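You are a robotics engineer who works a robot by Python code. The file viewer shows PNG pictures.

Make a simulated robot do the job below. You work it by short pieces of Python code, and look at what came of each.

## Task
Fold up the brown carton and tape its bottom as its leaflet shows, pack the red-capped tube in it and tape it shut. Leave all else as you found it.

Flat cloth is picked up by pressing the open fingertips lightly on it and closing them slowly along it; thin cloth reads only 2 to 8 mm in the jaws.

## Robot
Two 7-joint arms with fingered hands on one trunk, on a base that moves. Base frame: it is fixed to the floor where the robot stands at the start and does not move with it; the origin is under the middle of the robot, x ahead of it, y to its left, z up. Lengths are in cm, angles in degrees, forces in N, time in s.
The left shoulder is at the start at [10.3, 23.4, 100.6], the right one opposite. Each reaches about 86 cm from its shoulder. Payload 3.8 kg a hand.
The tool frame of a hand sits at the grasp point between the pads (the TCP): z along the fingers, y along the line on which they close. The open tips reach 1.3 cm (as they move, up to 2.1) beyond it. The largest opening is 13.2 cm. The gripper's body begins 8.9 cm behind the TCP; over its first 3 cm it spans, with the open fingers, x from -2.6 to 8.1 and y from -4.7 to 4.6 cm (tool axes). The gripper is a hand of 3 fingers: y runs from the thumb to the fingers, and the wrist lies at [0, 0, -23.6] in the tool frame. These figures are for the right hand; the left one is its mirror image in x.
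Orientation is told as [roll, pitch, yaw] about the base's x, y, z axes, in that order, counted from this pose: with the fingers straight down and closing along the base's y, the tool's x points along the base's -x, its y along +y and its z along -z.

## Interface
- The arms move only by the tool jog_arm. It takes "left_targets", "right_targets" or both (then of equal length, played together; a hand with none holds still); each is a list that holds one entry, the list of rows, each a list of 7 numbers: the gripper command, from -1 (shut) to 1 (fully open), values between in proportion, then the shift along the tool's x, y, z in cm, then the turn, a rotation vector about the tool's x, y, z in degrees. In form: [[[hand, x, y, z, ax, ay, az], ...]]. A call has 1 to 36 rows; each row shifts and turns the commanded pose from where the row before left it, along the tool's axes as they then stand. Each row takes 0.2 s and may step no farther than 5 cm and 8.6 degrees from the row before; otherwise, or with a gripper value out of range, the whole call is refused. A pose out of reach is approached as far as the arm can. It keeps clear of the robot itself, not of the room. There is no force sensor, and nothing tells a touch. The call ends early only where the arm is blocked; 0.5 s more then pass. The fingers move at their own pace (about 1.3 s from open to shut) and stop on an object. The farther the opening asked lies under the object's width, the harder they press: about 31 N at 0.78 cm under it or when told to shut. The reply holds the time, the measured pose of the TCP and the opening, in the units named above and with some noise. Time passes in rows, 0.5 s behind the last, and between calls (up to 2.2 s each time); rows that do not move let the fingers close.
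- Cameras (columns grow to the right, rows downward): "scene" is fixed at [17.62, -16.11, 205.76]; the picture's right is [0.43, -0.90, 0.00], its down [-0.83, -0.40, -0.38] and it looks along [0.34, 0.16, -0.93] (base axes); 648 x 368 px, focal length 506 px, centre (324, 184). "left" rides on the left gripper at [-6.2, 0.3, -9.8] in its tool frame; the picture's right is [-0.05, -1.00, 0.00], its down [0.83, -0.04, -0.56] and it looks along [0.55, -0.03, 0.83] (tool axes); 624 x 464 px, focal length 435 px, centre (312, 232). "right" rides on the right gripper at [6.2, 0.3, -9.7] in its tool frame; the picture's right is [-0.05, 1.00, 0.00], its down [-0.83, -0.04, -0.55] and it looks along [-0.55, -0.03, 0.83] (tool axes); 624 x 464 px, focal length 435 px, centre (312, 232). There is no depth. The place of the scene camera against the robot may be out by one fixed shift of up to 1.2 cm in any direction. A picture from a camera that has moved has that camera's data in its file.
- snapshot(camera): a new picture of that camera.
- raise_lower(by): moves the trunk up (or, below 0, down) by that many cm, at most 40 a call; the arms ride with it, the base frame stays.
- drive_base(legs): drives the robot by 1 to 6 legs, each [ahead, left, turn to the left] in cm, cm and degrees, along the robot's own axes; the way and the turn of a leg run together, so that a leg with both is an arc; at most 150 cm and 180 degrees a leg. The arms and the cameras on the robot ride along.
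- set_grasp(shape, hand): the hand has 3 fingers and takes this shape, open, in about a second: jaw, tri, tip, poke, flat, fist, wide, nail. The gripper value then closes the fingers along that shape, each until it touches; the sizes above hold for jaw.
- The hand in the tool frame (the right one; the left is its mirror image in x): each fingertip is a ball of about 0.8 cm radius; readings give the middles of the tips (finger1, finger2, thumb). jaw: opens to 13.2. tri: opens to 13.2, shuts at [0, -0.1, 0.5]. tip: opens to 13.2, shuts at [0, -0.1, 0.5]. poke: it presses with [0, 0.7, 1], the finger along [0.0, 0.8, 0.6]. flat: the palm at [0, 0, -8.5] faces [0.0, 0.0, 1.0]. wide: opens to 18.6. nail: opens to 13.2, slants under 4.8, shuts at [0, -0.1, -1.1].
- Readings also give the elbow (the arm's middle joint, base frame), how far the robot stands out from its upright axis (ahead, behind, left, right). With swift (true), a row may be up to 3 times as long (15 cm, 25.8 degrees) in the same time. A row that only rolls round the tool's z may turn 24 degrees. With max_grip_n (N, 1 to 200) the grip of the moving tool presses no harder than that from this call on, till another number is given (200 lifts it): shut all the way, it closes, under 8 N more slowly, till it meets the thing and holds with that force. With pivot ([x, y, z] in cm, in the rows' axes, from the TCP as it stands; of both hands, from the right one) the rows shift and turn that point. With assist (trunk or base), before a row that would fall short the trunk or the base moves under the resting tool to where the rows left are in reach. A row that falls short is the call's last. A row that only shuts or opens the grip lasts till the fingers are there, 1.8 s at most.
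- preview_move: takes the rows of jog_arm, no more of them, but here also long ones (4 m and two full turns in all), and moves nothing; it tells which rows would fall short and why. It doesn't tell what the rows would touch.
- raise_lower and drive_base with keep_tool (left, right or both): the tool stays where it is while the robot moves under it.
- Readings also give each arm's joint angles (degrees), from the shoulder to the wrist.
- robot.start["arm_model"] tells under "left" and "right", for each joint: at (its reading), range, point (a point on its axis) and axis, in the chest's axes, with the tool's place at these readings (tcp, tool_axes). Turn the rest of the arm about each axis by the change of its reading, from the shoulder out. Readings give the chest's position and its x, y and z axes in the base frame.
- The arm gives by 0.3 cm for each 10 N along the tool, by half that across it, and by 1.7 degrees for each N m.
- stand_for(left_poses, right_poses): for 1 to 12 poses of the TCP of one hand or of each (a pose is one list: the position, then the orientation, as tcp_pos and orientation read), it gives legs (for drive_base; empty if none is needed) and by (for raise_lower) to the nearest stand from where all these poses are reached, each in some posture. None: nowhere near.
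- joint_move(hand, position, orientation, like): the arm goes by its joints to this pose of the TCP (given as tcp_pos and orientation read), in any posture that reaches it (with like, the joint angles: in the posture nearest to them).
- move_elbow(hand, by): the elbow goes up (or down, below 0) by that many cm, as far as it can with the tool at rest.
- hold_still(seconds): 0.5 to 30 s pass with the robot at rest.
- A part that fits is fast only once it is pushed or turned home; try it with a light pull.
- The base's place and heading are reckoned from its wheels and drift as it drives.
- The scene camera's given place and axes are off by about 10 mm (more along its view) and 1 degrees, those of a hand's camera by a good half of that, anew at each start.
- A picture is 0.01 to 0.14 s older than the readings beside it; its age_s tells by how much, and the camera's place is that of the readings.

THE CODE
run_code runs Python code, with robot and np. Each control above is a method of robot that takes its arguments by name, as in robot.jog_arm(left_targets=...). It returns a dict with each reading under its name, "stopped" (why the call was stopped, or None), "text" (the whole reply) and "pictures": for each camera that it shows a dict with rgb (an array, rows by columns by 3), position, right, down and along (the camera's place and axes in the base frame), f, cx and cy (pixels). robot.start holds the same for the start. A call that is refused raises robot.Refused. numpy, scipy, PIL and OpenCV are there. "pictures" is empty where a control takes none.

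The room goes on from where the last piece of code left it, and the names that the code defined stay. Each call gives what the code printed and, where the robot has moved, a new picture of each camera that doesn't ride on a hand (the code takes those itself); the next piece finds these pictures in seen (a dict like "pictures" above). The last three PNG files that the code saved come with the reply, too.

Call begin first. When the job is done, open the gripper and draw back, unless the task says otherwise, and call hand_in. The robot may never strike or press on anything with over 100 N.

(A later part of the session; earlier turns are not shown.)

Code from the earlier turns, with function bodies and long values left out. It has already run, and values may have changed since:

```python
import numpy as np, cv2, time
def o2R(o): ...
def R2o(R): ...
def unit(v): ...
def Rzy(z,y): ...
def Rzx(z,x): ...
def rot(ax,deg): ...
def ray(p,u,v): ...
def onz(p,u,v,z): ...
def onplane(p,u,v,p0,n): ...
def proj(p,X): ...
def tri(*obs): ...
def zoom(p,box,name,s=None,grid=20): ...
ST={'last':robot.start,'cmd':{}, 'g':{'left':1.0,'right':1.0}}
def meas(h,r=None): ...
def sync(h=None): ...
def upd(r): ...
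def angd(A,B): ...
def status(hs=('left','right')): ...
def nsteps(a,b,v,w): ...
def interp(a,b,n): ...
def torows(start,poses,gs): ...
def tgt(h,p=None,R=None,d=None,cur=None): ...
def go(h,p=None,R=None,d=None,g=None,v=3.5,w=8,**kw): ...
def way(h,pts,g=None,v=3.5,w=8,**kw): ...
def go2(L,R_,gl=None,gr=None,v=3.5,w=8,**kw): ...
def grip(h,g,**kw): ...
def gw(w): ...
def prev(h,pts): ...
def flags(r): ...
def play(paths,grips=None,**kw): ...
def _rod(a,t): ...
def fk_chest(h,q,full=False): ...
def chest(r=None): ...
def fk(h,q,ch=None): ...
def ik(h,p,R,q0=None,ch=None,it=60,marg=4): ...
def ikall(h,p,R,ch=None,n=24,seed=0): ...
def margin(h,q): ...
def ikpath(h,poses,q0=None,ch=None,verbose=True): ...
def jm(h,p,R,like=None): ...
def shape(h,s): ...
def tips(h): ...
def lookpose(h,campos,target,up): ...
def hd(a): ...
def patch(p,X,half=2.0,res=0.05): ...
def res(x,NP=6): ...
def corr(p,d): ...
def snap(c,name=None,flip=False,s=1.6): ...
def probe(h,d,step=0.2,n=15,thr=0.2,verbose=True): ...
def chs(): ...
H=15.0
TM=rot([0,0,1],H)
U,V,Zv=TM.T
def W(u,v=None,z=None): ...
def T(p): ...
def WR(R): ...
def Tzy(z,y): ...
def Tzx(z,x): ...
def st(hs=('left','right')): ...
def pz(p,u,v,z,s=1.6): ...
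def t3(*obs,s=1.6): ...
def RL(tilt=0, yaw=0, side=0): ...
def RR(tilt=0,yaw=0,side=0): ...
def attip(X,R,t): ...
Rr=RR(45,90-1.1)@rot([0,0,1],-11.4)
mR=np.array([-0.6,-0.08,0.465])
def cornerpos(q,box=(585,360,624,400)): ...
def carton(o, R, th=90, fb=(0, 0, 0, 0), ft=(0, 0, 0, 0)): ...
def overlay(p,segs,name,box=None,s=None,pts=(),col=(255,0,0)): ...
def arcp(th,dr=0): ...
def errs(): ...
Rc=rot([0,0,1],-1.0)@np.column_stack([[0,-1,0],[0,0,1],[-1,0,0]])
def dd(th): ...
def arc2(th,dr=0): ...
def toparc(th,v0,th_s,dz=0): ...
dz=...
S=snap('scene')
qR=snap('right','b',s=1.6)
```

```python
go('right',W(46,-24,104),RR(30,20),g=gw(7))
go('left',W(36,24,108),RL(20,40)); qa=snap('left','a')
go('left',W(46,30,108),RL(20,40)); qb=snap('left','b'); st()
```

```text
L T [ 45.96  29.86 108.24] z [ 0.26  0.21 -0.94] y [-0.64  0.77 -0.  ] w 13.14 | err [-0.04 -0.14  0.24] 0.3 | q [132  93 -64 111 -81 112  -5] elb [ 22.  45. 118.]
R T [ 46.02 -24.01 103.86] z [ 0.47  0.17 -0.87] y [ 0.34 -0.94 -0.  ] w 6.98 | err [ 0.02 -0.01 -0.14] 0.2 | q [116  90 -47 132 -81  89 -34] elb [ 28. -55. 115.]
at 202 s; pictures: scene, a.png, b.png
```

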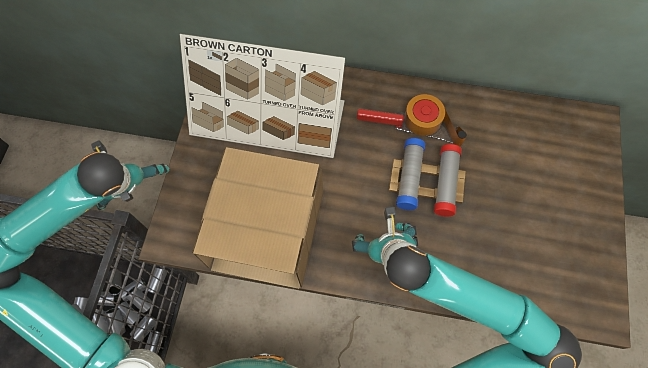

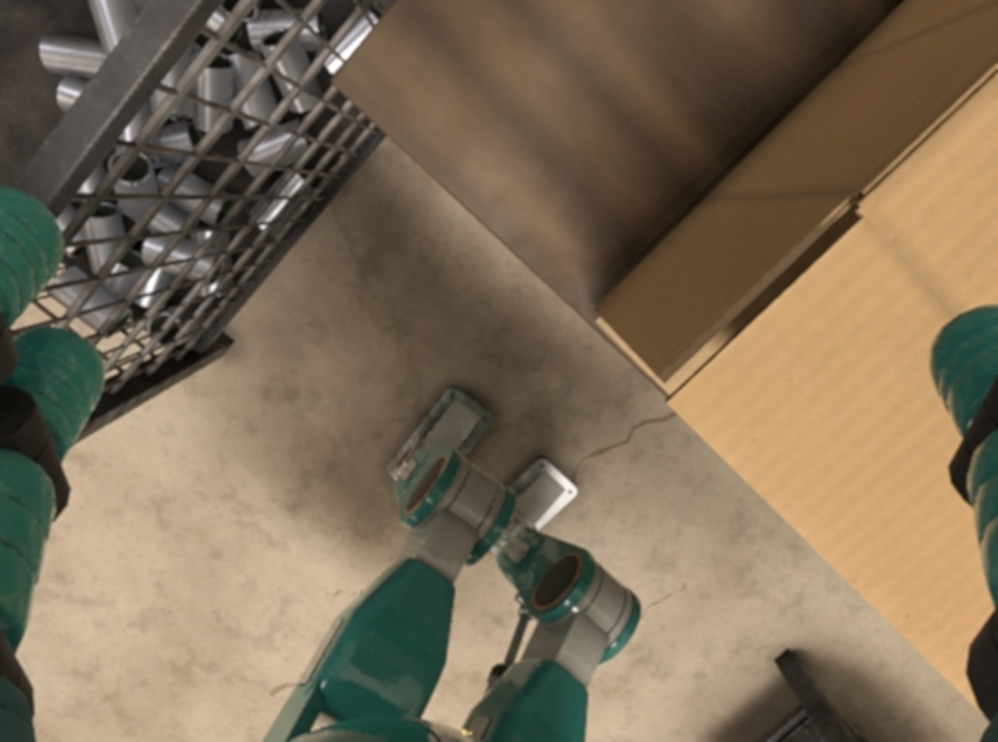

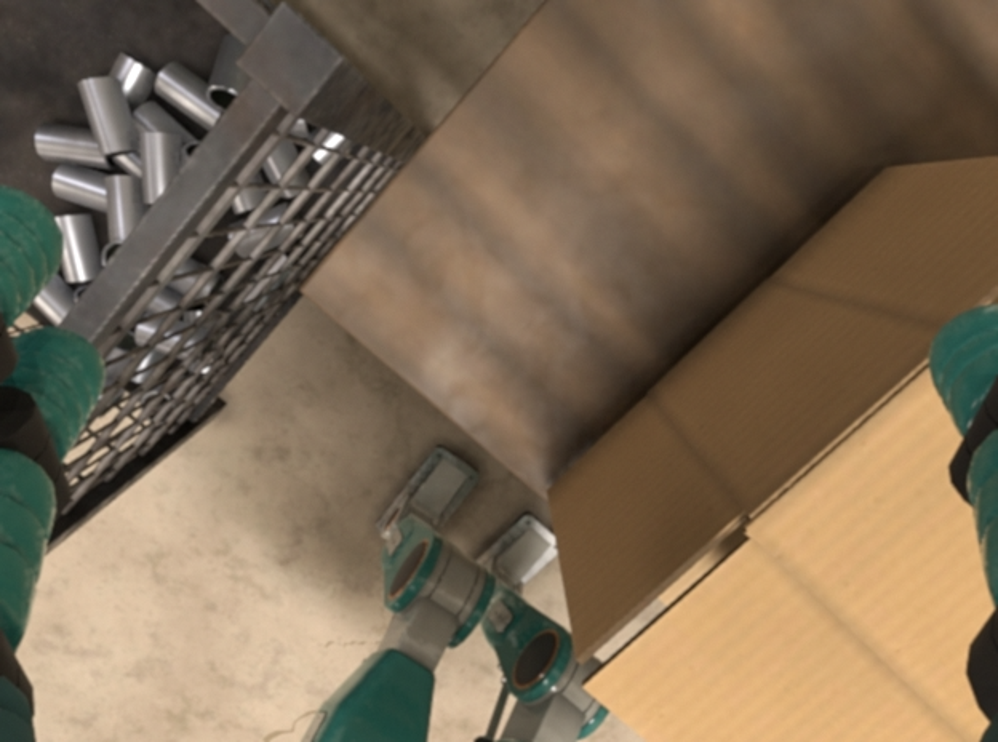

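```python
S=snap('scene'); zoom(S,(60,180,200,300),'a.png',grid=10)
print('post',t3((qb,343/1.6,58/1.6),(S,129,212),s=1))
print('box corners',t3((qa,666,403),(qb,586,683)),t3((qa,860,218),(qb,748,540)),t3((qa,663,380),(qb,578,664)),t3((qa,598,312),(qb,549,490)))
CH={5:(np.array([4.6,0,105.3]),28.7),8:(np.array([4.03,0,108.03]),26.1),0:(np.array([5.5,0,100.4]),32.4),-8:(np.array([7.0,0,92.7]),37.0),16:(np.array([-0.18,0,116.9]),11.9)}
def chfor(bu,bv,bh,tr):
    ks=sorted(CH); x=np.interp(tr,ks,[CH[k][0][0] for k in ks]); z=np.interp(tr,ks,[CH[k][0][2] for k in ks]); b=np.interp(tr,ks,[CH[k][1] for k in ks])
    Rb=TM@rot([0,0,1],bh); return W([bu,bv,0])+Rb@np.array([x,0,z]),Rb@rot([0,1,0],b)
def baseT():
    x,y,h=ST['last']['robot x, y, heading']; b=T([x,y,0]); return b[0],b[1],h-H
print(baseT(),chest(),chfor(*baseT(),5))
```

```text
post (array([47.75, 41.35, 81.28]), array([0.17, 0.17]))
box corners (array([36.57, 16.78, 95.3 ]), array([0.06, 0.06])) (array([44.97, 16.83, 95.73]), array([0.03, 0.03])) (array([37.03, 17.54, 95.36]), array([0.03, 0.03])) (array([37.01, 16.86, 77.98]), array([0.08, 0.08]))
(np.float64(0.26284045909450826), np.float64(-6.437376398274609), 2.3000000000000007) (array([  6.3 ,  -4.61, 105.15]), array([[ 0.84, -0.29,  0.46],
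       [ 0.26,  0.96,  0.14],
       [-0.48,  0.  ,  0.88]])) (array([  6.31,  -4.78, 105.3 ]), array([[ 0.84, -0.3 ,  0.46],
       [ 0.26,  0.95,  0.14],
       [-0.48,  0.  ,  0.88]]))
at 202 s; pictures: a.png
```

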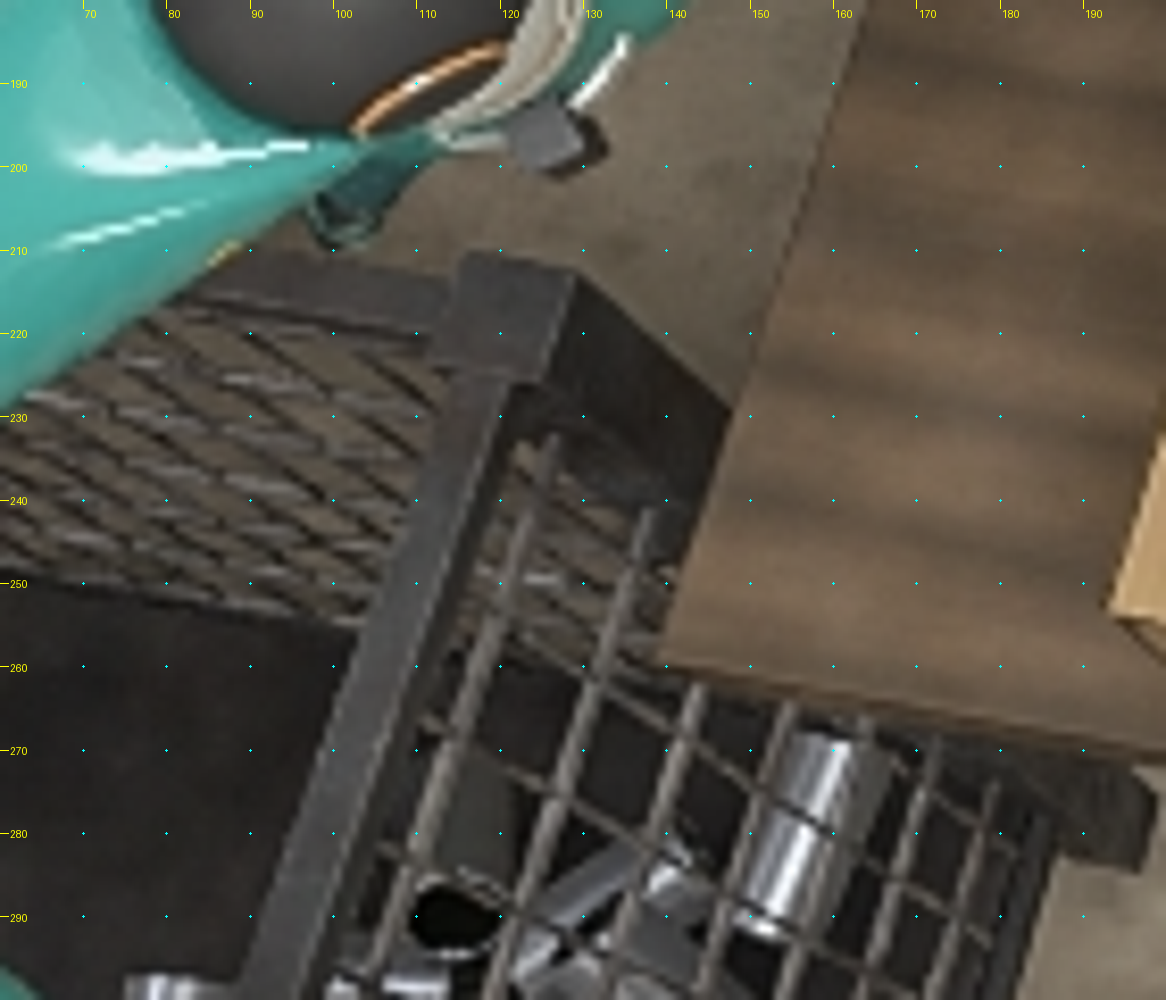

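```python
def standpath(h,v,p0=90,zp=87,uc=52,n=7):
    out=[]
    c0=np.array([50,v,87.0]); rel=np.array([41.5,v,zp])-c0
    for a in np.linspace(0,90,n):
        Rq=rot([0,1,0],a); t=np.radians(a)
        c=np.array([50+(uc-50)*a/90,v,78.1+13.4*np.sin(t)+8.9*np.cos(t)+(1.5 if 0<a<90 else 0)])
        out.append((W(c+Rq@rel),(RL if h=='left' else RR)(p0-a)))
    return out
for bu,bv,tr in [(0,-6.4,5),(-5,0,8),(-5,0,12),(-10,0,8),(-10,4,5)]:
    ch=chfor(bu,bv,0,tr); print('base',bu,bv,tr)
    for h,v in (('left',17),('right',-7.4)):
        pa=standpath(h,v,85)[::-1]
        qs,w=ikpath(h,pa,q0=[110,70,-50,110,-90,90,-20],ch=ch,verbose=False)
        print(' ',h,np.round(w,1),[np.round(q).astype(int).tolist() for q in (qs[0],qs[-1])],np.round(T(fk(h,qs[-1],ch)[2][3])))
```

```text
base 0 -6.4 5
  left [ 9. 26.] [[121, 71, -65, 90, -72, 110, -39], [-62, 143, 75, 140, -160, 94, 27]] [ 30.  38. 111.]
  right [0.7 2.1] [[129, 39, -65, 75, -75, 108, -21], [156, -11, -130, 133, -121, 110, 98]] [ 29.  -6. 117.]
base -5 0 8
  left [ 5.6 11.1] [[119, 55, -66, 75, -79, 108, -41], [134, 29, -143, 140, -160, 111, 76]] [ 35.  22. 117.]
  right [1.3 3.3] [[123, 42, -67, 68, -79, 107, -35], [143, 0, -143, 134, -138, 111, 96]] [ 30.  -6. 117.]
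base -5 0 12
  left [ 2.7 11.1] [[108, 51, -68, 71, -82, 103, -45], [121, 23, -143, 134, -160, 111, 78]] [ 33.  21. 119.]
  right [0.5 3. ] [[112, 38, -69, 64, -82, 102, -39], [126, 3, -143, 125, -147, 111, 88]] [ 30.  -9. 118.]
base -10 0 8
  left [2.6 8.9] [[121, 47, -68, 56, -83, 109, -53], [134, 29, -143, 136, -160, 111, 75]] [ 30.  22. 117.]
  right [0. 0.] [[125, 34, -69, 46, -83, 108, -48], [137, 13, -143, 128, -154, 111, 82]] [ 28. -13. 117.]
base -10 4 5
  left [1.9 3.9] [[129, 43, -70, 52, -81, 111, -50], [141, 27, -143, 138, -160, 111, 76]] [ 30.  24. 117.]
  right [1.4 2.7] [[129, 41, -69, 50, -82, 111, -49], [141, 25, -143, 137, -160, 111, 77]] [ 30. -14. 117.]
at 202 s; pictures: none, as the robot has not moved
```

```python
def Rside(h,roll=0,yaw=0):
    # hand horizontal, pointing at the other hand; roll 0: camera forward, 90: camera down
    c=rot([0,1,0],roll)@np.array([1.,0,0]); Y=rot([0,0,1],yaw)
    return Tzx(Y@np.array([0,-1,0]),-Y@c) if h=='left' else Tzx(Y@np.array([0,1,0]),Y@c)
for h,v,sg in (('left',17.3,1),('right',-7.6,-1)):
    pa=[(W(50,v+sg*5,102),Rside(h,0,-1.5)),(W(50,v+sg*1.3,89.5),Rside(h,0,-1.5)),(W(50,v+sg*1.3-6,97),Rside(h,45,-1.5)),(W(52,v+sg*1.3-12,92),Rside(h,90,-1.5))]
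    ikpath(h,pa); prev(h,pa)
```

```text
[ 107   94  -96   82   17   85 -109] 0.0 0.0 elb [  9.  51. 111.]
[  95   84  -98   81   19   80 -125] 0.0 0.0 elb [ 13.  50. 106.]
[ 109   87 -102   94   21   69  -74] 0.0 0.0 elb [ 13.  50. 110.]
[ 110   76 -107   91   28   64  -38] 0.0 0.0 elb [ 18.  48. 108.]
every row is in reach
left fingertips at the last pose, as now bent (base frame): [[41.4, 17.6, 90.9], [41.4, 17.6, 93.3], [55.9, 21.2, 92.1]]
[ 70  80 -38 111  -9  40 -85] 0.0 0.0 elb [ 41. -48. 101.]
[ 63  66 -45 105 -16  38 -97] 0.0 0.0 elb [ 41. -44.  93.]
[ 71  83 -50 108   2  44 -58] 0.0 0.0 elb [ 41. -48. 102.]
[ 73  84 -62  96   9  57 -24] 0.0 0.0 elb [ 40. -49. 102.]
every row is in reach
right fingertips at the last pose, as now bent (base frame): [[51.3, -7.2, 90.6], [51.3, -7.2, 93.0], [59.8, -5.2, 91.8]]
at 202 s; pictures: scene
```

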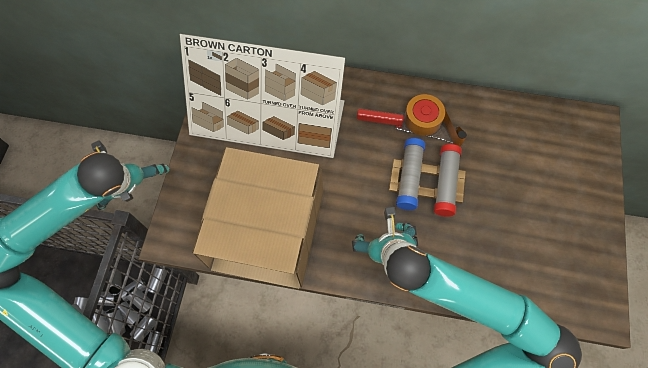

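```python
yw=-1.5
go2((W(50.6,23,103),Rside('left',0,yw)),(W(49.6,-13,103),Rside('right',0,yw)),gl=gw(8),gr=gw(8)); st()
go2((W(50.4,21.5,95),None),(W(49.7,-12,95),None),v=2); st()
if T(ST['last']['left_elbow'])[2]>96: go2((W(50.4,21.5,89),None),(W(49.7,-12,89),None),v=1.5); st()
print(T(tips('left')),T(tips('right')))
qL=snap('left','a'); qR=snap('right','b')
```

```text
L T [ 50.61  22.97 103.09] z [-0.02 -1.    0.  ] y [ 0.01 -0.   -1.  ] w 8.09 | err [ 0.01 -0.03  0.09] 0.5 | q [  97   93  -80   80   14   85 -104] elb [ 22.  47. 110.]
R T [ 49.61 -12.9  102.95] z [ 0.03  1.   -0.  ] y [-0. -0. -1.] w 7.97 | err [ 0.01  0.1  -0.05] 0.1 | q [ 67  78 -32 111 -14  40 -80] elb [ 27. -57. 100.]
L T [50.47 21.46 95.01] z [-0.03 -1.    0.  ] y [ 0. -0. -1.] w 8.09 | err [ 0.07 -0.04  0.01] 0.2 | q [  89   88  -81   79   13   83 -114] elb [ 24.  46. 106.]
R T [ 49.68 -11.99  94.76] z [ 0.03  1.   -0.  ] y [-0. -0. -1.] w 7.97 | err [-0.02  0.01 -0.24] 0.2 | q [ 61  72 -36 109 -17  41 -89] elb [ 27. -56.  95.]
L T [50.4  21.53 89.03] z [-0.03 -1.    0.  ] y [ 0. -0. -1.] w 8.09 | err [-0.    0.03  0.03] 0.2 | q [  86   83  -85   74   13   85 -121] elb [ 25.  46. 104.]
R T [ 49.66 -11.98  88.8 ] z [ 0.03  1.   -0.  ] y [-0. -0. -1.] w 7.97 | err [-0.04  0.02 -0.2 ] 0.1 | q [ 57  67 -38 104 -18  43 -96] elb [ 26. -55.  92.]
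[[51.66 21.   84.23]
 [49.18 21.11 84.28]
 [50.32 21.01 93.94]] [[ 50.89 -11.38  84.03]
 [ 48.45 -11.48  84.06]
 [ 49.71 -11.43  93.73]]
at 208 s; pictures: scene, a.png, b.png
```

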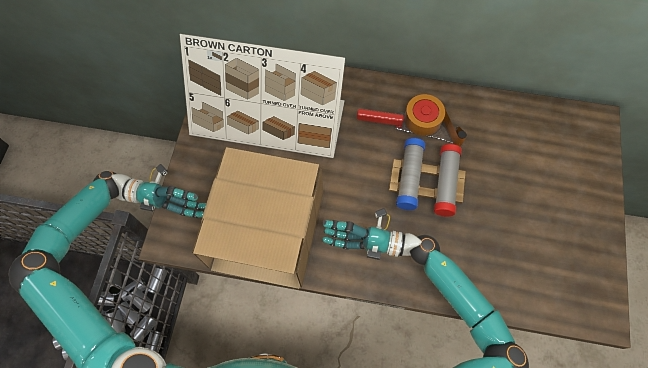

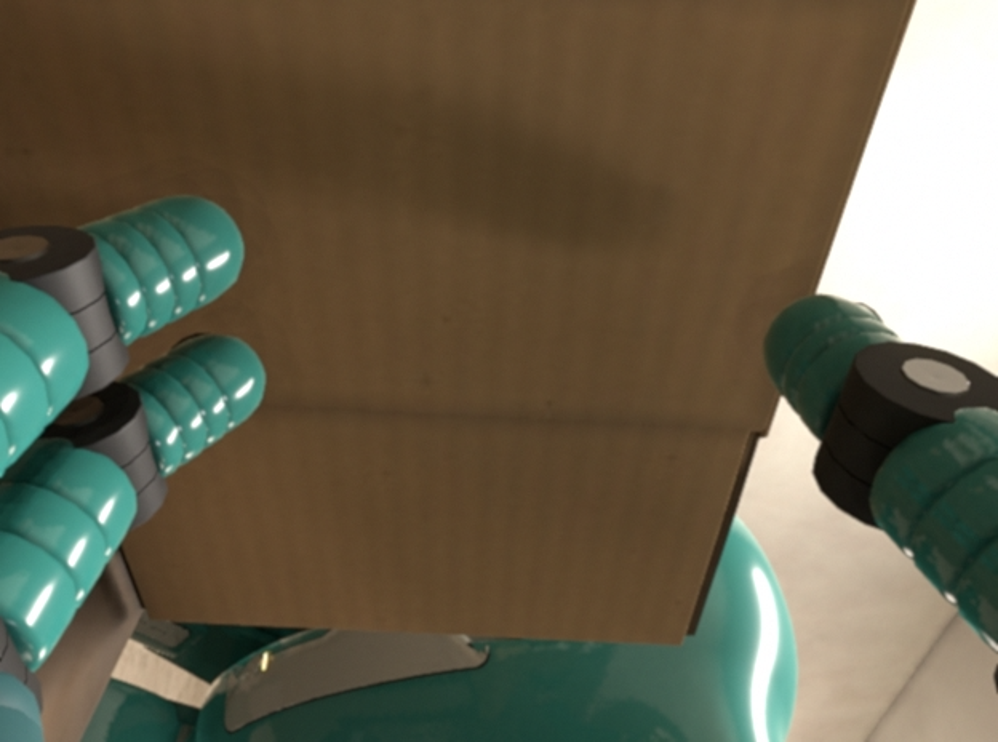

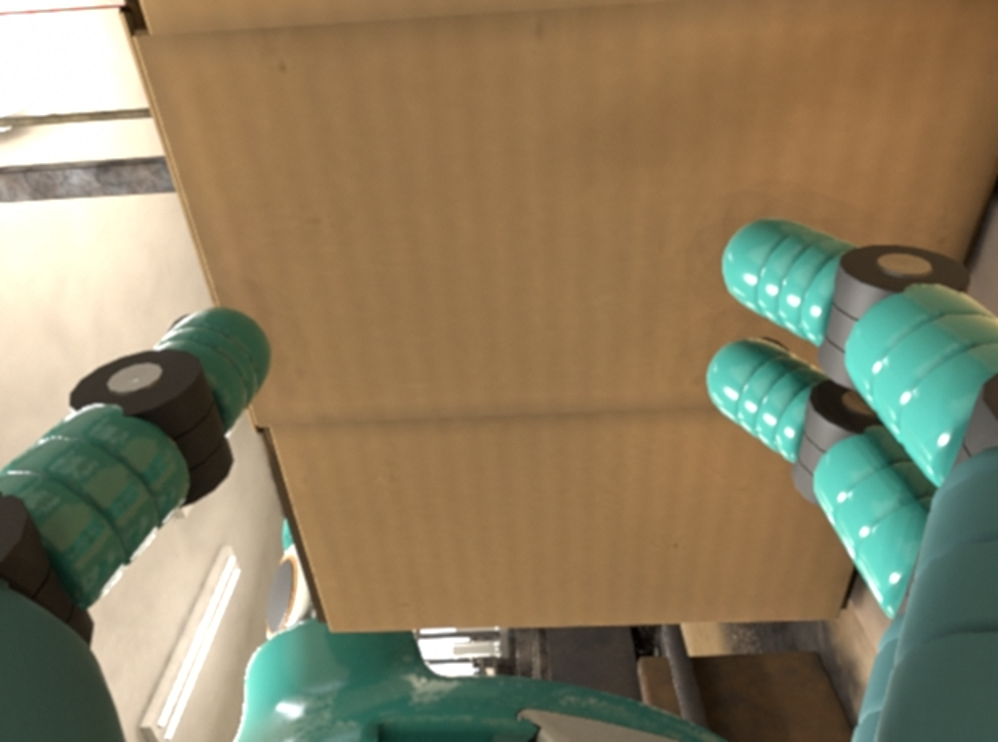

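```python
def squeeze(step=0.12,thr=0.42,n=12):
    for i in range(n):
        zl=ST['cmd']['left'][1][:,2]; zr=ST['cmd']['right'][1][:,2]
        go2((ST['cmd']['left'][0]+zl*step,None),(ST['cmd']['right'][0]+zr*step,None))
        el=(ST['cmd']['left'][0]-meas('left')[0])@zl; er=(ST['cmd']['right'][0]-meas('right')[0])@zr
        print('gap %.2f el %.2f er %.2f'%((meas('right')[0]-meas('left')[0])@zl,el,er))
        if el+er>thr: return True
go2((W(50.4,18.8,88.8),None),(W(49.7,-9.4,88.9),None),v=1); errs()
squeeze(); st()
```

```text
Lerr [-0.21 -0.04  0.2 ] Rerr [-0.1   0.1  -0.12] [0.05, -4.91, 0.53] [[1.21, 4.77, 0.64], [-1.22, 4.74, 0.48], [0.03, -4.93, 0.54]]
gap 28.13 el 0.14 er 0.02
gap 27.72 el -0.01 er 0.00
gap 27.56 el 0.11 er -0.03
gap 27.53 el 0.21 er 0.07
gap 27.46 el 0.30 er 0.15
L T [50.38 18.5  88.88] z [-0.03 -1.   -0.01] y [ 0.    0.01 -1.  ] w 7.94 | err [-0.01  0.3   0.08] 0.4 | q [  86   83  -84   80   13   79 -121] elb [ 25.  46. 104.]
R T [49.77 -8.96 88.69] z [ 0.03  1.   -0.01] y [-0.   -0.01 -1.  ] w 7.94 | err [ 0.05 -0.16 -0.21] 0.6 | q [ 60  65 -41 105 -21  39 -94] elb [ 28. -53.  92.]
at 212 s; pictures: scene
```

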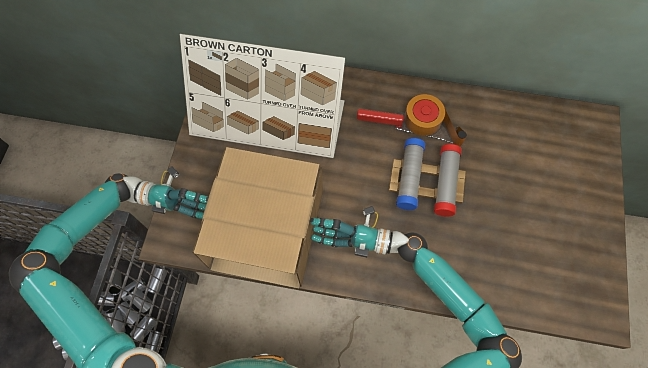

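```python
src9=r'''
def rigid(c0,steps,v=2.0,w=5,hands=('left','right')):
    # move both hands as one body: steps = [(centre in table frame, rotation in table frame relative to now)]
    S0_={h:ST['cmd'][h] for h in hands}; a=(np.array(c0,float),np.eye(3)); seq=[]
    for c,Rq in steps:
        b=(np.array(c,float),Rq); seq+=interp(a,b,nsteps(a,b,v,w)); a=b
    P={h:[(W(c+Rq@(T(S0_[h][0])-c0)),TM@Rq@TM.T@S0_[h][1]) for c,Rq in seq] for h in hands}
    return play(P)
'''
open('h9.py','w').write(src9); exec(src9)
c0=np.array([50.0,4.75,87.0])
rigid(c0,[(c0+[0,0,3],np.eye(3))],v=0.7); errs(); qR=snap('right','b')
```

```text
Lerr [ 0.15  0.34 -0.03] Rerr [-0.01 -0.16 -0.18] [-0.03, -5.01, 0.37] [[1.13, 4.0, 0.54], [-1.26, 4.22, 0.5], [0.0, -4.0, 0.38]]
at 213 s; pictures: scene, b.png
```

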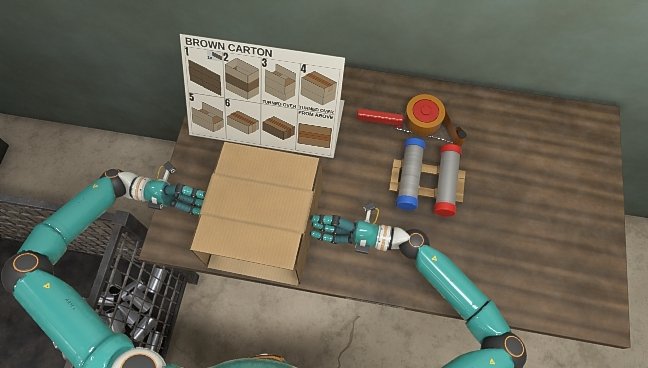

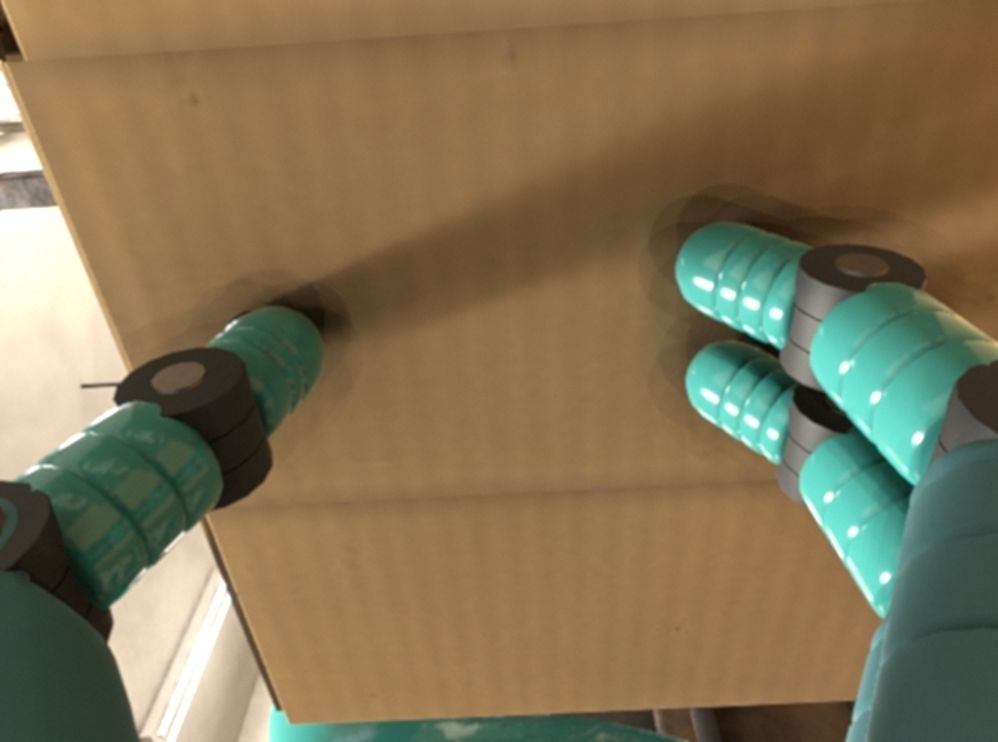

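```python
c1=c0+[0,0,3]; ax=rot([0,0,1],yw)@np.array([0,1.,0])
rigid(c1,[([50,4,96],rot(ax,15)),([51,3,96],rot(ax,70)),([52,2,94],rot([0,0,1],-yw)@rot(ax,90))],v=1.5,w=4); errs(); st()
qL=snap('left','a'); qR=snap('right','b')
```

```text
Lerr [-0.04  0.33 -0.02] Rerr [-0.   -0.22 -0.22] [0.02, -4.9, 0.34] [[1.16, 4.73, 0.45], [-1.14, 4.82, 0.49], [0.02, -5.07, 0.4]]
L T [53.76 15.78 93.95] z [-0. -1. -0.] y [-1.  0.  0.] w 8.07 | err [-0.04  0.33 -0.02] 0.3 | q [100  81 -95  79  19  76 -28] elb [ 28.  44. 107.]
R T [ 53.9  -11.77  93.71] z [-0.01  1.   -0.  ] y [-1.   -0.01 -0.  ] w 7.96 | err [-0.   -0.22 -0.22] 0.4 | q [ 80  73 -62  96   2  47 -17] elb [ 31. -54. 101.]
at 219 s; pictures: scene, a.png, b.png
```

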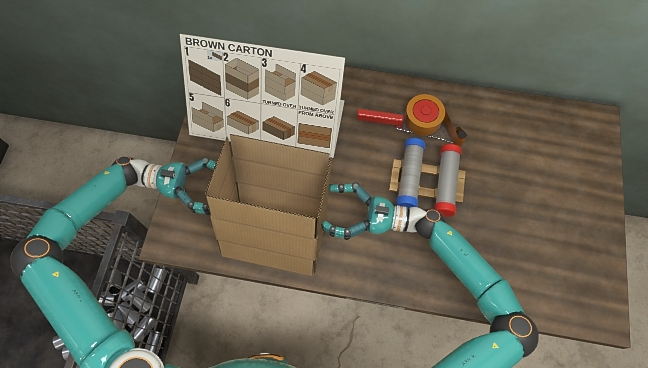

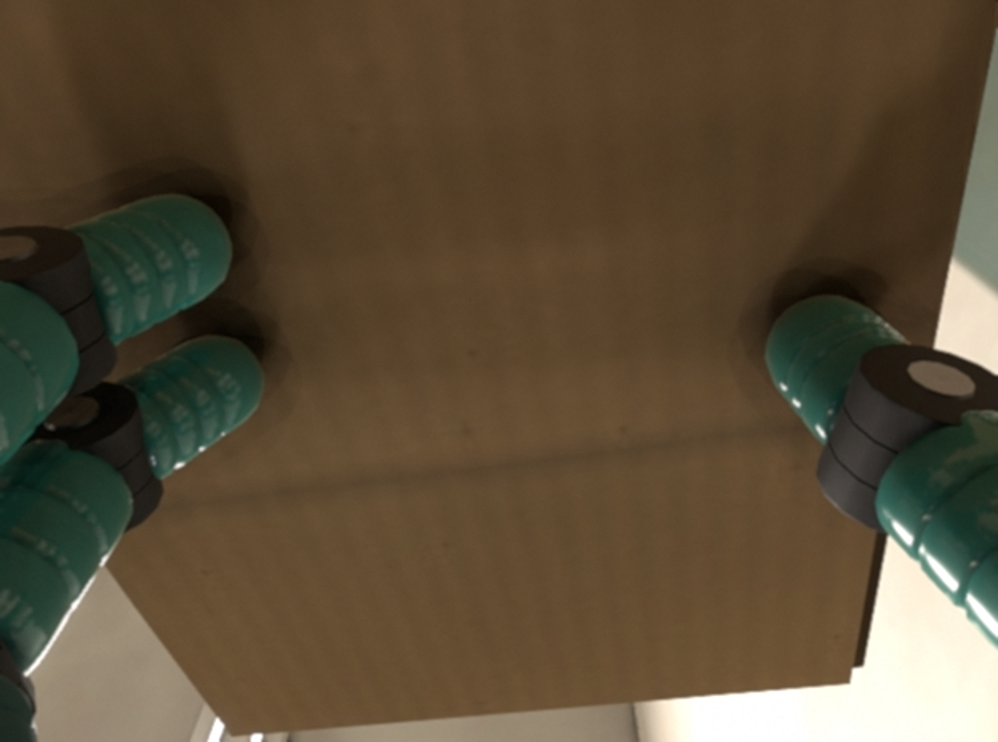

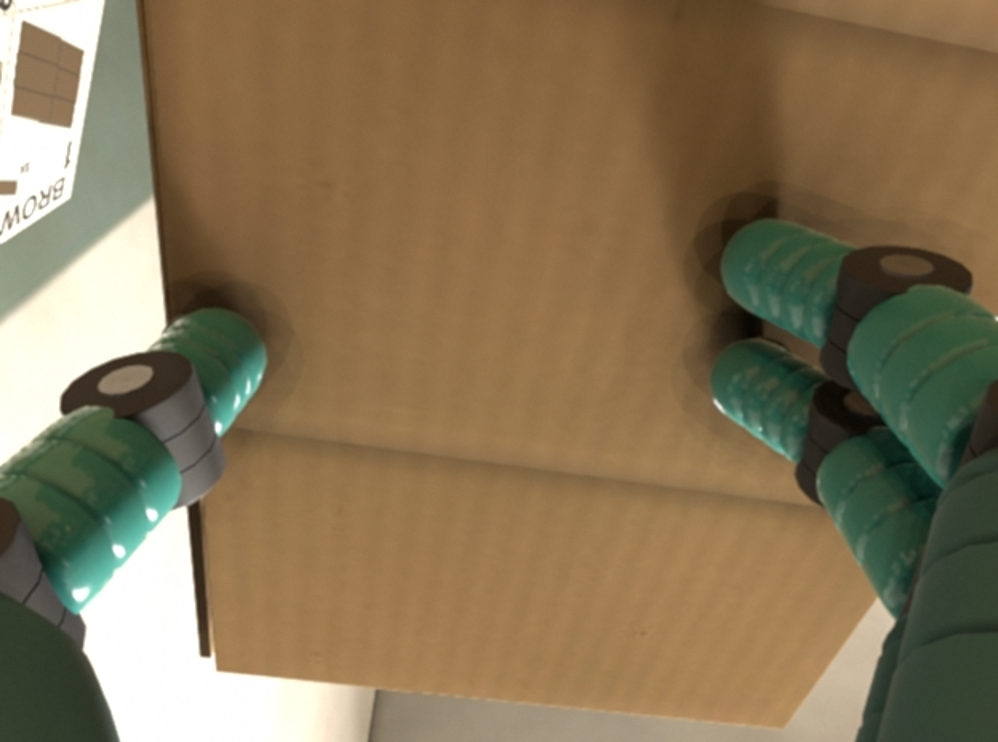

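```python
def pv(q,u,v,vv,s=1.6): return T(onplane(q,u/s,v/s,W([0,vv,0]),V))
a=[pv(qL,*x,14.45) for x in [(170,512),(790,427),(230,735),(850,683)]]; b=[pv(qR,*x,-10.45) for x in [(240,430),(820,506),(217,670),(785,726)]]
for x in a+b: print(x)
for s_ in (a,b):
    for i in (0,2): d=s_[i+1]-s_[i]; print(np.degrees(np.arctan(d[2]/d[0])),np.linalg.norm(d))
```

```text
[47.08 14.45 99.  ]
[59.03 14.45 96.18]
[ 46.88  14.45 107.44]
[ 62.77  14.45 104.11]
[ 59.25 -10.45  95.95]
[ 46.8  -10.45  99.02]
[ 62.04 -10.45 104.  ]
[ 46.11 -10.45 108.07]
-13.282823738030825 12.27407307203743
-11.83523454759037 16.2341339985143
-13.860207031725976 12.826668645873365
-14.322024779216465 16.436612472044615
at 219 s; pictures: none, as the robot has not moved
```

```python
c1=np.array([51.4,2,93.3]); ay=[0,1,0]
rigid(c1,[([51.4,2,94],np.eye(3)),([52,2,93.6],rot(ay,-13.5))],v=0.5,w=2); errs()
qL=snap('left','a'); qR=snap('right','b')
```

```text
Lerr [-0.01  0.24  0.04] Rerr [-0.04 -0.14 -0.25] [-0.04, -5.01, 0.47] [[1.19, 4.77, 0.48], [-1.18, 4.71, 0.52], [0.02, -5.07, 0.4]]
at 221 s; pictures: scene, a.png, b.png
```

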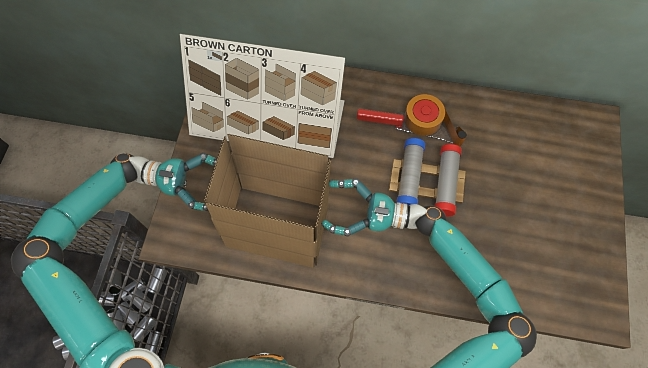

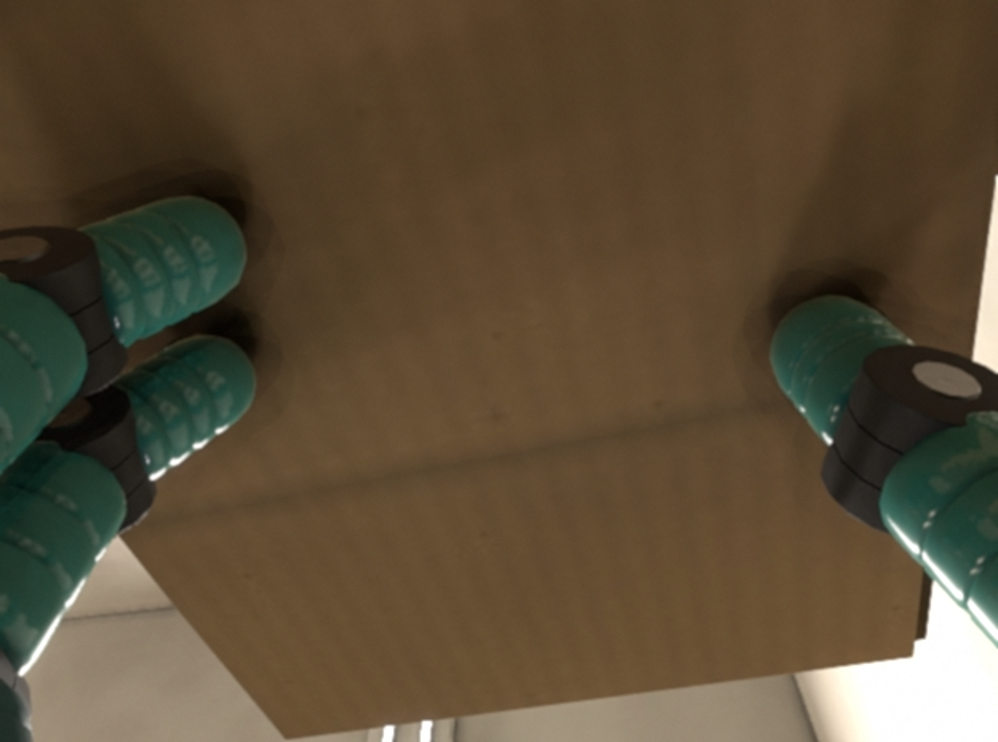

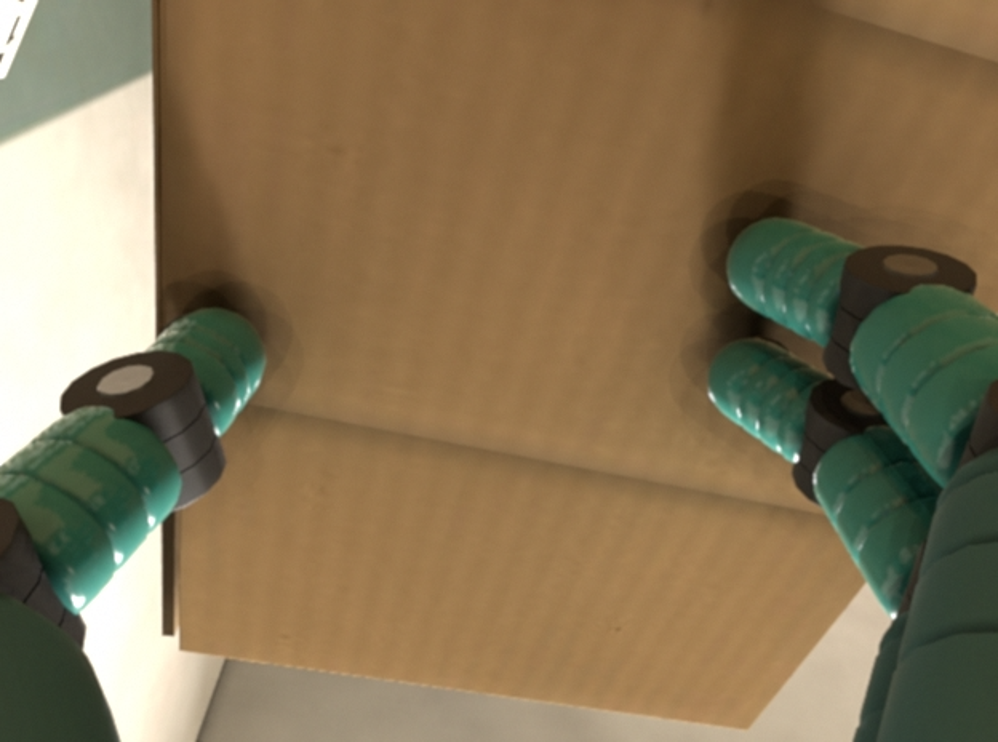

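```python
a=[pv(qL,*x,14.45) for x in [(286,738),(913,656)]]; b=[pv(qR,*x,-10.45) for x in [(748,728),(181,650)]]
print(a,b)
d=(a[1]+b[1]-a[0]-b[0])/2; tl=-np.degrees(np.arctan(d[2]/d[0])); m=np.mean(a+b,0); c1=m-13.0*np.array([np.sin(np.radians(tl)),0,np.cos(np.radians(tl))]); print(tl,c1)
rigid(c1,[([c1[0],2,91.5],rot(ay,-tl-1.5))],v=0.5,w=2); errs()
qL=snap('left','a'); qR=snap('right','b')
```

```text
[array([ 45.71,  14.45, 106.85]), array([ 61.92,  14.45, 105.95])] [array([ 44.39, -10.45, 107.27]), array([ 60.75, -10.45, 105.89])]
4.003445655146408 [52.28  2.   93.52]
Lerr [0.09 0.42 0.29] Rerr [-0.02 -0.11 -0.12] [-0.06, -4.87, 0.36] [[1.17, 4.65, 0.63], [-1.22, 4.75, 0.52], [0.02, -5.07, 0.4]]
at 222 s; pictures: scene, a.png, b.png
```

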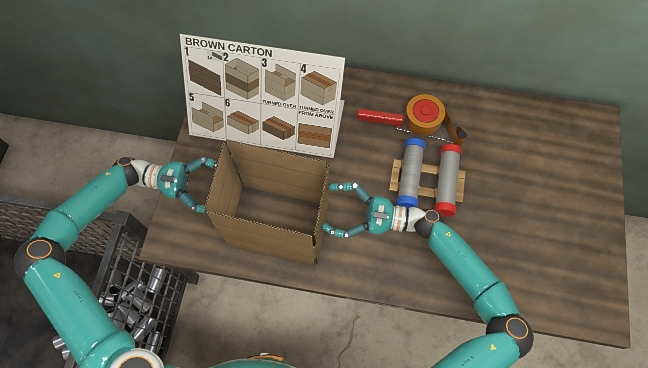

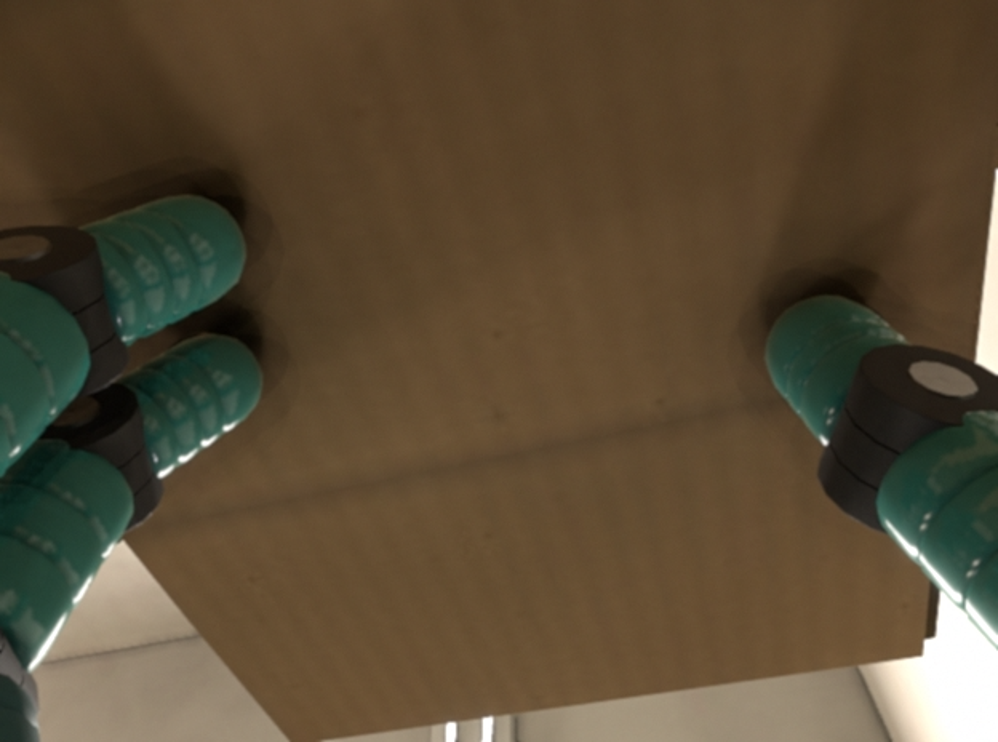

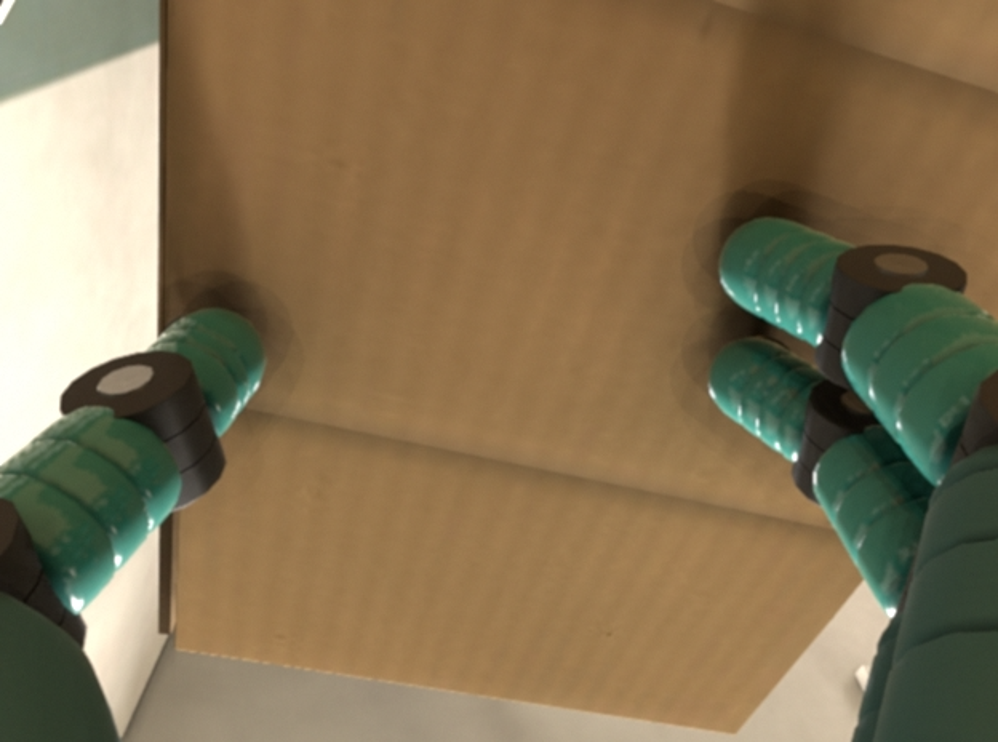

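```python
go2((ST['cmd']['left'][0]+V*1.0,None),(ST['cmd']['right'][0]-V*1.0,None),v=0.3)
go2((ST['cmd']['left'][0]+V*4.0+Zv*2,None),(ST['cmd']['right'][0]-V*4.0+Zv*2,None),v=2)
upd(robot.raise_lower(by=6)); sync()
go2((W(52,24,114),Rside('left',20)),(W(52,-20,114),Rside('right',20)))
go2((W(52,16,118),RL(35,-25)),(W(52,-14,118),RR(35,25))); st()
qL=snap('left','a'); qR=snap('right','b')
```

```text
L T [ 52.19  15.81 118.14] z [ 0.52 -0.24 -0.82] y [0.42 0.91 0.  ] w 8.07 | err [ 0.19 -0.19  0.14] 0.3 | q [107  79 -41 108 -84  91 -59] elb [ 26.  42. 121.]
R T [ 51.93 -13.85 118.32] z [ 0.52  0.24 -0.82] y [ 0.42 -0.91 -0.  ] w 8.11 | err [-0.07  0.15  0.32] 0.3 | q [117  64 -48 109 -91  95 -39] elb [ 35. -45. 123.]
at 231 s; pictures: scene, a.png, b.png
```

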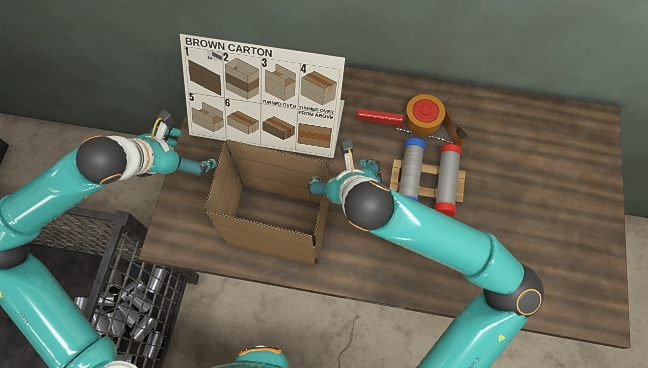

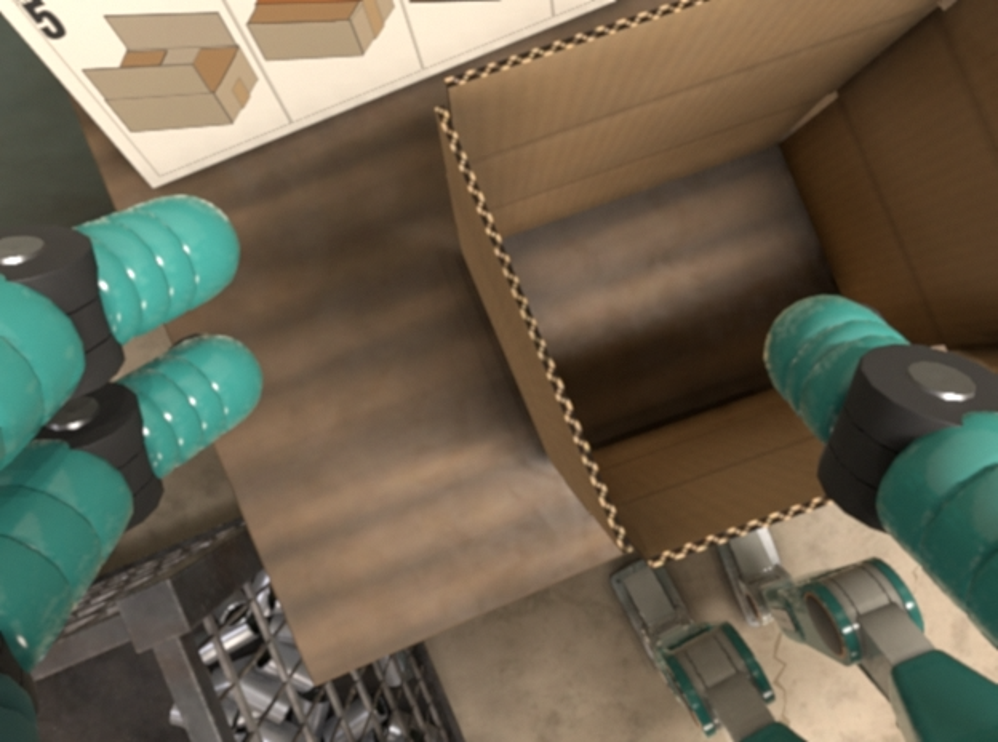

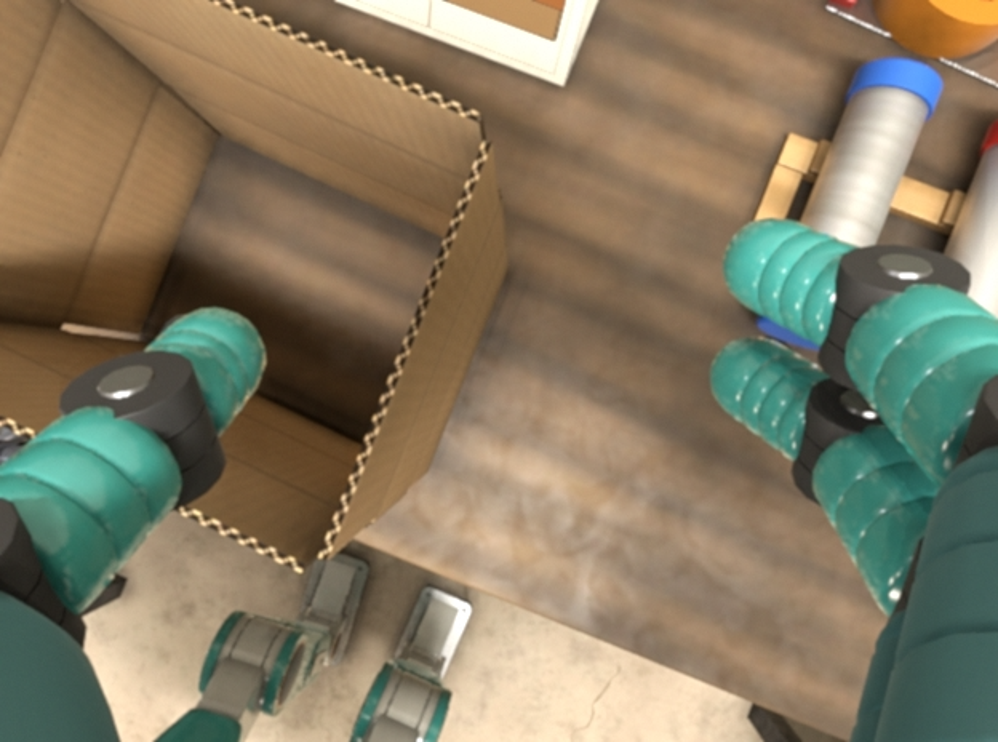

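```python
zt=104.95
FL,NL,FR,NR=pz(qL,447,82,zt),pz(qL,651,563,zt),pz(qR,480,118,zt),pz(qR,302,571,zt); print(FL,NL,FR,NR)
a,b,c,d=pz(qL,439,109,104.5),pz(qL,628,552,104.5),pz(qR,486,143,104.5),pz(qR,323,558,104.5); print(a,b,c,d)
def hdg(p,q): d=q-p; return np.degrees(np.arctan2(d[1],d[0]))
print(hdg(FR,FL),hdg(NR,NL),hdg(b,a),hdg(d,c),(FL+NL+FR+NR)/4,(a+b+c+d)/4,np.linalg.norm(FL-FR),np.linalg.norm(FL-NL),np.linalg.norm(FR-NR),np.linalg.norm(a-c),np.linalg.norm(a-b))
```

```text
[ 61.76  13.66 104.95] [ 43.9   13.63 104.95] [ 60.27  -9.42 104.95] [ 42.4   -9.48 104.95]
[ 61.18  14.23 104.5 ] [ 44.42  14.17 104.5 ] [ 59.63  -9.89 104.5 ] [ 42.98  -9.94 104.5 ]
86.31323566099714 86.27532639241561 0.2176435220413024 0.1836783240445128 [ 52.08   2.1  104.95] [ 52.05   2.14 104.5 ] 23.133089662501266 17.85759070796266 17.875073419145984 24.175414426756724 16.763438266180568
at 231 s; pictures: none, as the robot has not moved
```

```python
src10=r'''
SHUT=np.array([[1.24,-0.15,0.25],[-1.22,-0.15,0.25],[0,0,0.05]])
def foldpose(hp,nin,phi,d,R,balls=SHUT,off=0.97):
    # hp: hinge middle (table frame), nin: horizontal inward normal, phi: fold angle; R in base frame
    t=np.radians(phi); nin=unit(nin); e=np.array([0,0,1.])*np.cos(t)+nin*np.sin(t); n=-nin*np.cos(t)+np.array([0,0,1.])*np.sin(t)
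    B=balls@(TM.T@R).T; m=B.mean(0); k=np.min((B-m)@n)
    X=np.array(hp,float)+e*d+n*(off-k)
    return W(X-m),R
'''
open('h10.py','w').write(src10); exec(src10)
hpL=np.array([52.8,14.2,96.15]); hpR=np.array([51.3,-9.9,96.15])
def tl_(phi): return np.interp(phi,[-30,0,60,120,140],[55,55,38,15,12])
def minorL(phi,d=6.2): return foldpose(hpL,[0,-1,0],phi,d,RL(tl_(phi),-90))
def minorR(phi,d=6.2): return foldpose(hpR,[0,1,0],phi,d,RR(tl_(phi),90))
ph=[-20,0,40,80,120]
ikpath('left',[minorL(x) for x in ph]); ikpath('right',[minorR(x) for x in ph])
pl,Rl_=minorL(-20); pr,Rr_=minorR(-20)
go2((pl+W([0,1,10]),Rl_),(pr+W([0,-1,10]),Rr_),gl=-1,gr=-1); upd(robot.hold_still(seconds=3))
go2((pl,Rl_),(pr,Rr_),v=2); st()
qL=snap('left','a'); qR=snap('right','b')
```

```text
[  70   72  -31   82  -49   83 -158] 0.0 0.0 elb [ 12.  49. 108.]
[  71   70  -29   84  -51   82 -153] 0.0 0.0 elb [ 13.  49. 108.]
[  80   67  -36   90  -62   82 -141] 0.0 0.0 elb [ 16.  47. 110.]
[  88   63  -46   93  -73   84 -132] 0.0 0.0 elb [ 20.  46. 111.]
[  95   58  -56   94  -82   89 -125] 0.0 0.0 elb [ 23.  43. 112.]
[  73   68  -36  102  -60   64 -135] 0.0 0.0 elb [ 43. -43. 107.]
[  76   65  -37  102  -62   64 -131] 0.0 0.0 elb [ 44. -42. 108.]
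[  89   59  -47  101  -72   68 -119] 0.0 0.0 elb [ 46. -36. 110.]
[  99   51  -57   97  -79   74 -111] 0.0 0.0 elb [ 48. -31. 113.]
[ 105   44  -66   91  -84   82 -107] 0.0 0.0 elb [ 48. -26. 114.]
L T [ 52.72  18.33 101.51] z [-0.   -0.82 -0.57] y [ 1. -0.  0.] w 0.03 | err [-0.18 -0.03  0.11] 0.1 | q [  68   71  -26   82  -52   85 -156] elb [ 24.  44. 107.]
R T [ 51.31 -13.84 101.56] z [-0.    0.82 -0.57] y [ 1.  0. -0.] w 0.0 | err [-0.09  0.23  0.17] 0.4 | q [  70   64  -30  102  -63   68 -133] elb [ 30. -52. 105.]
at 240 s; pictures: scene, a.png, b.png
```

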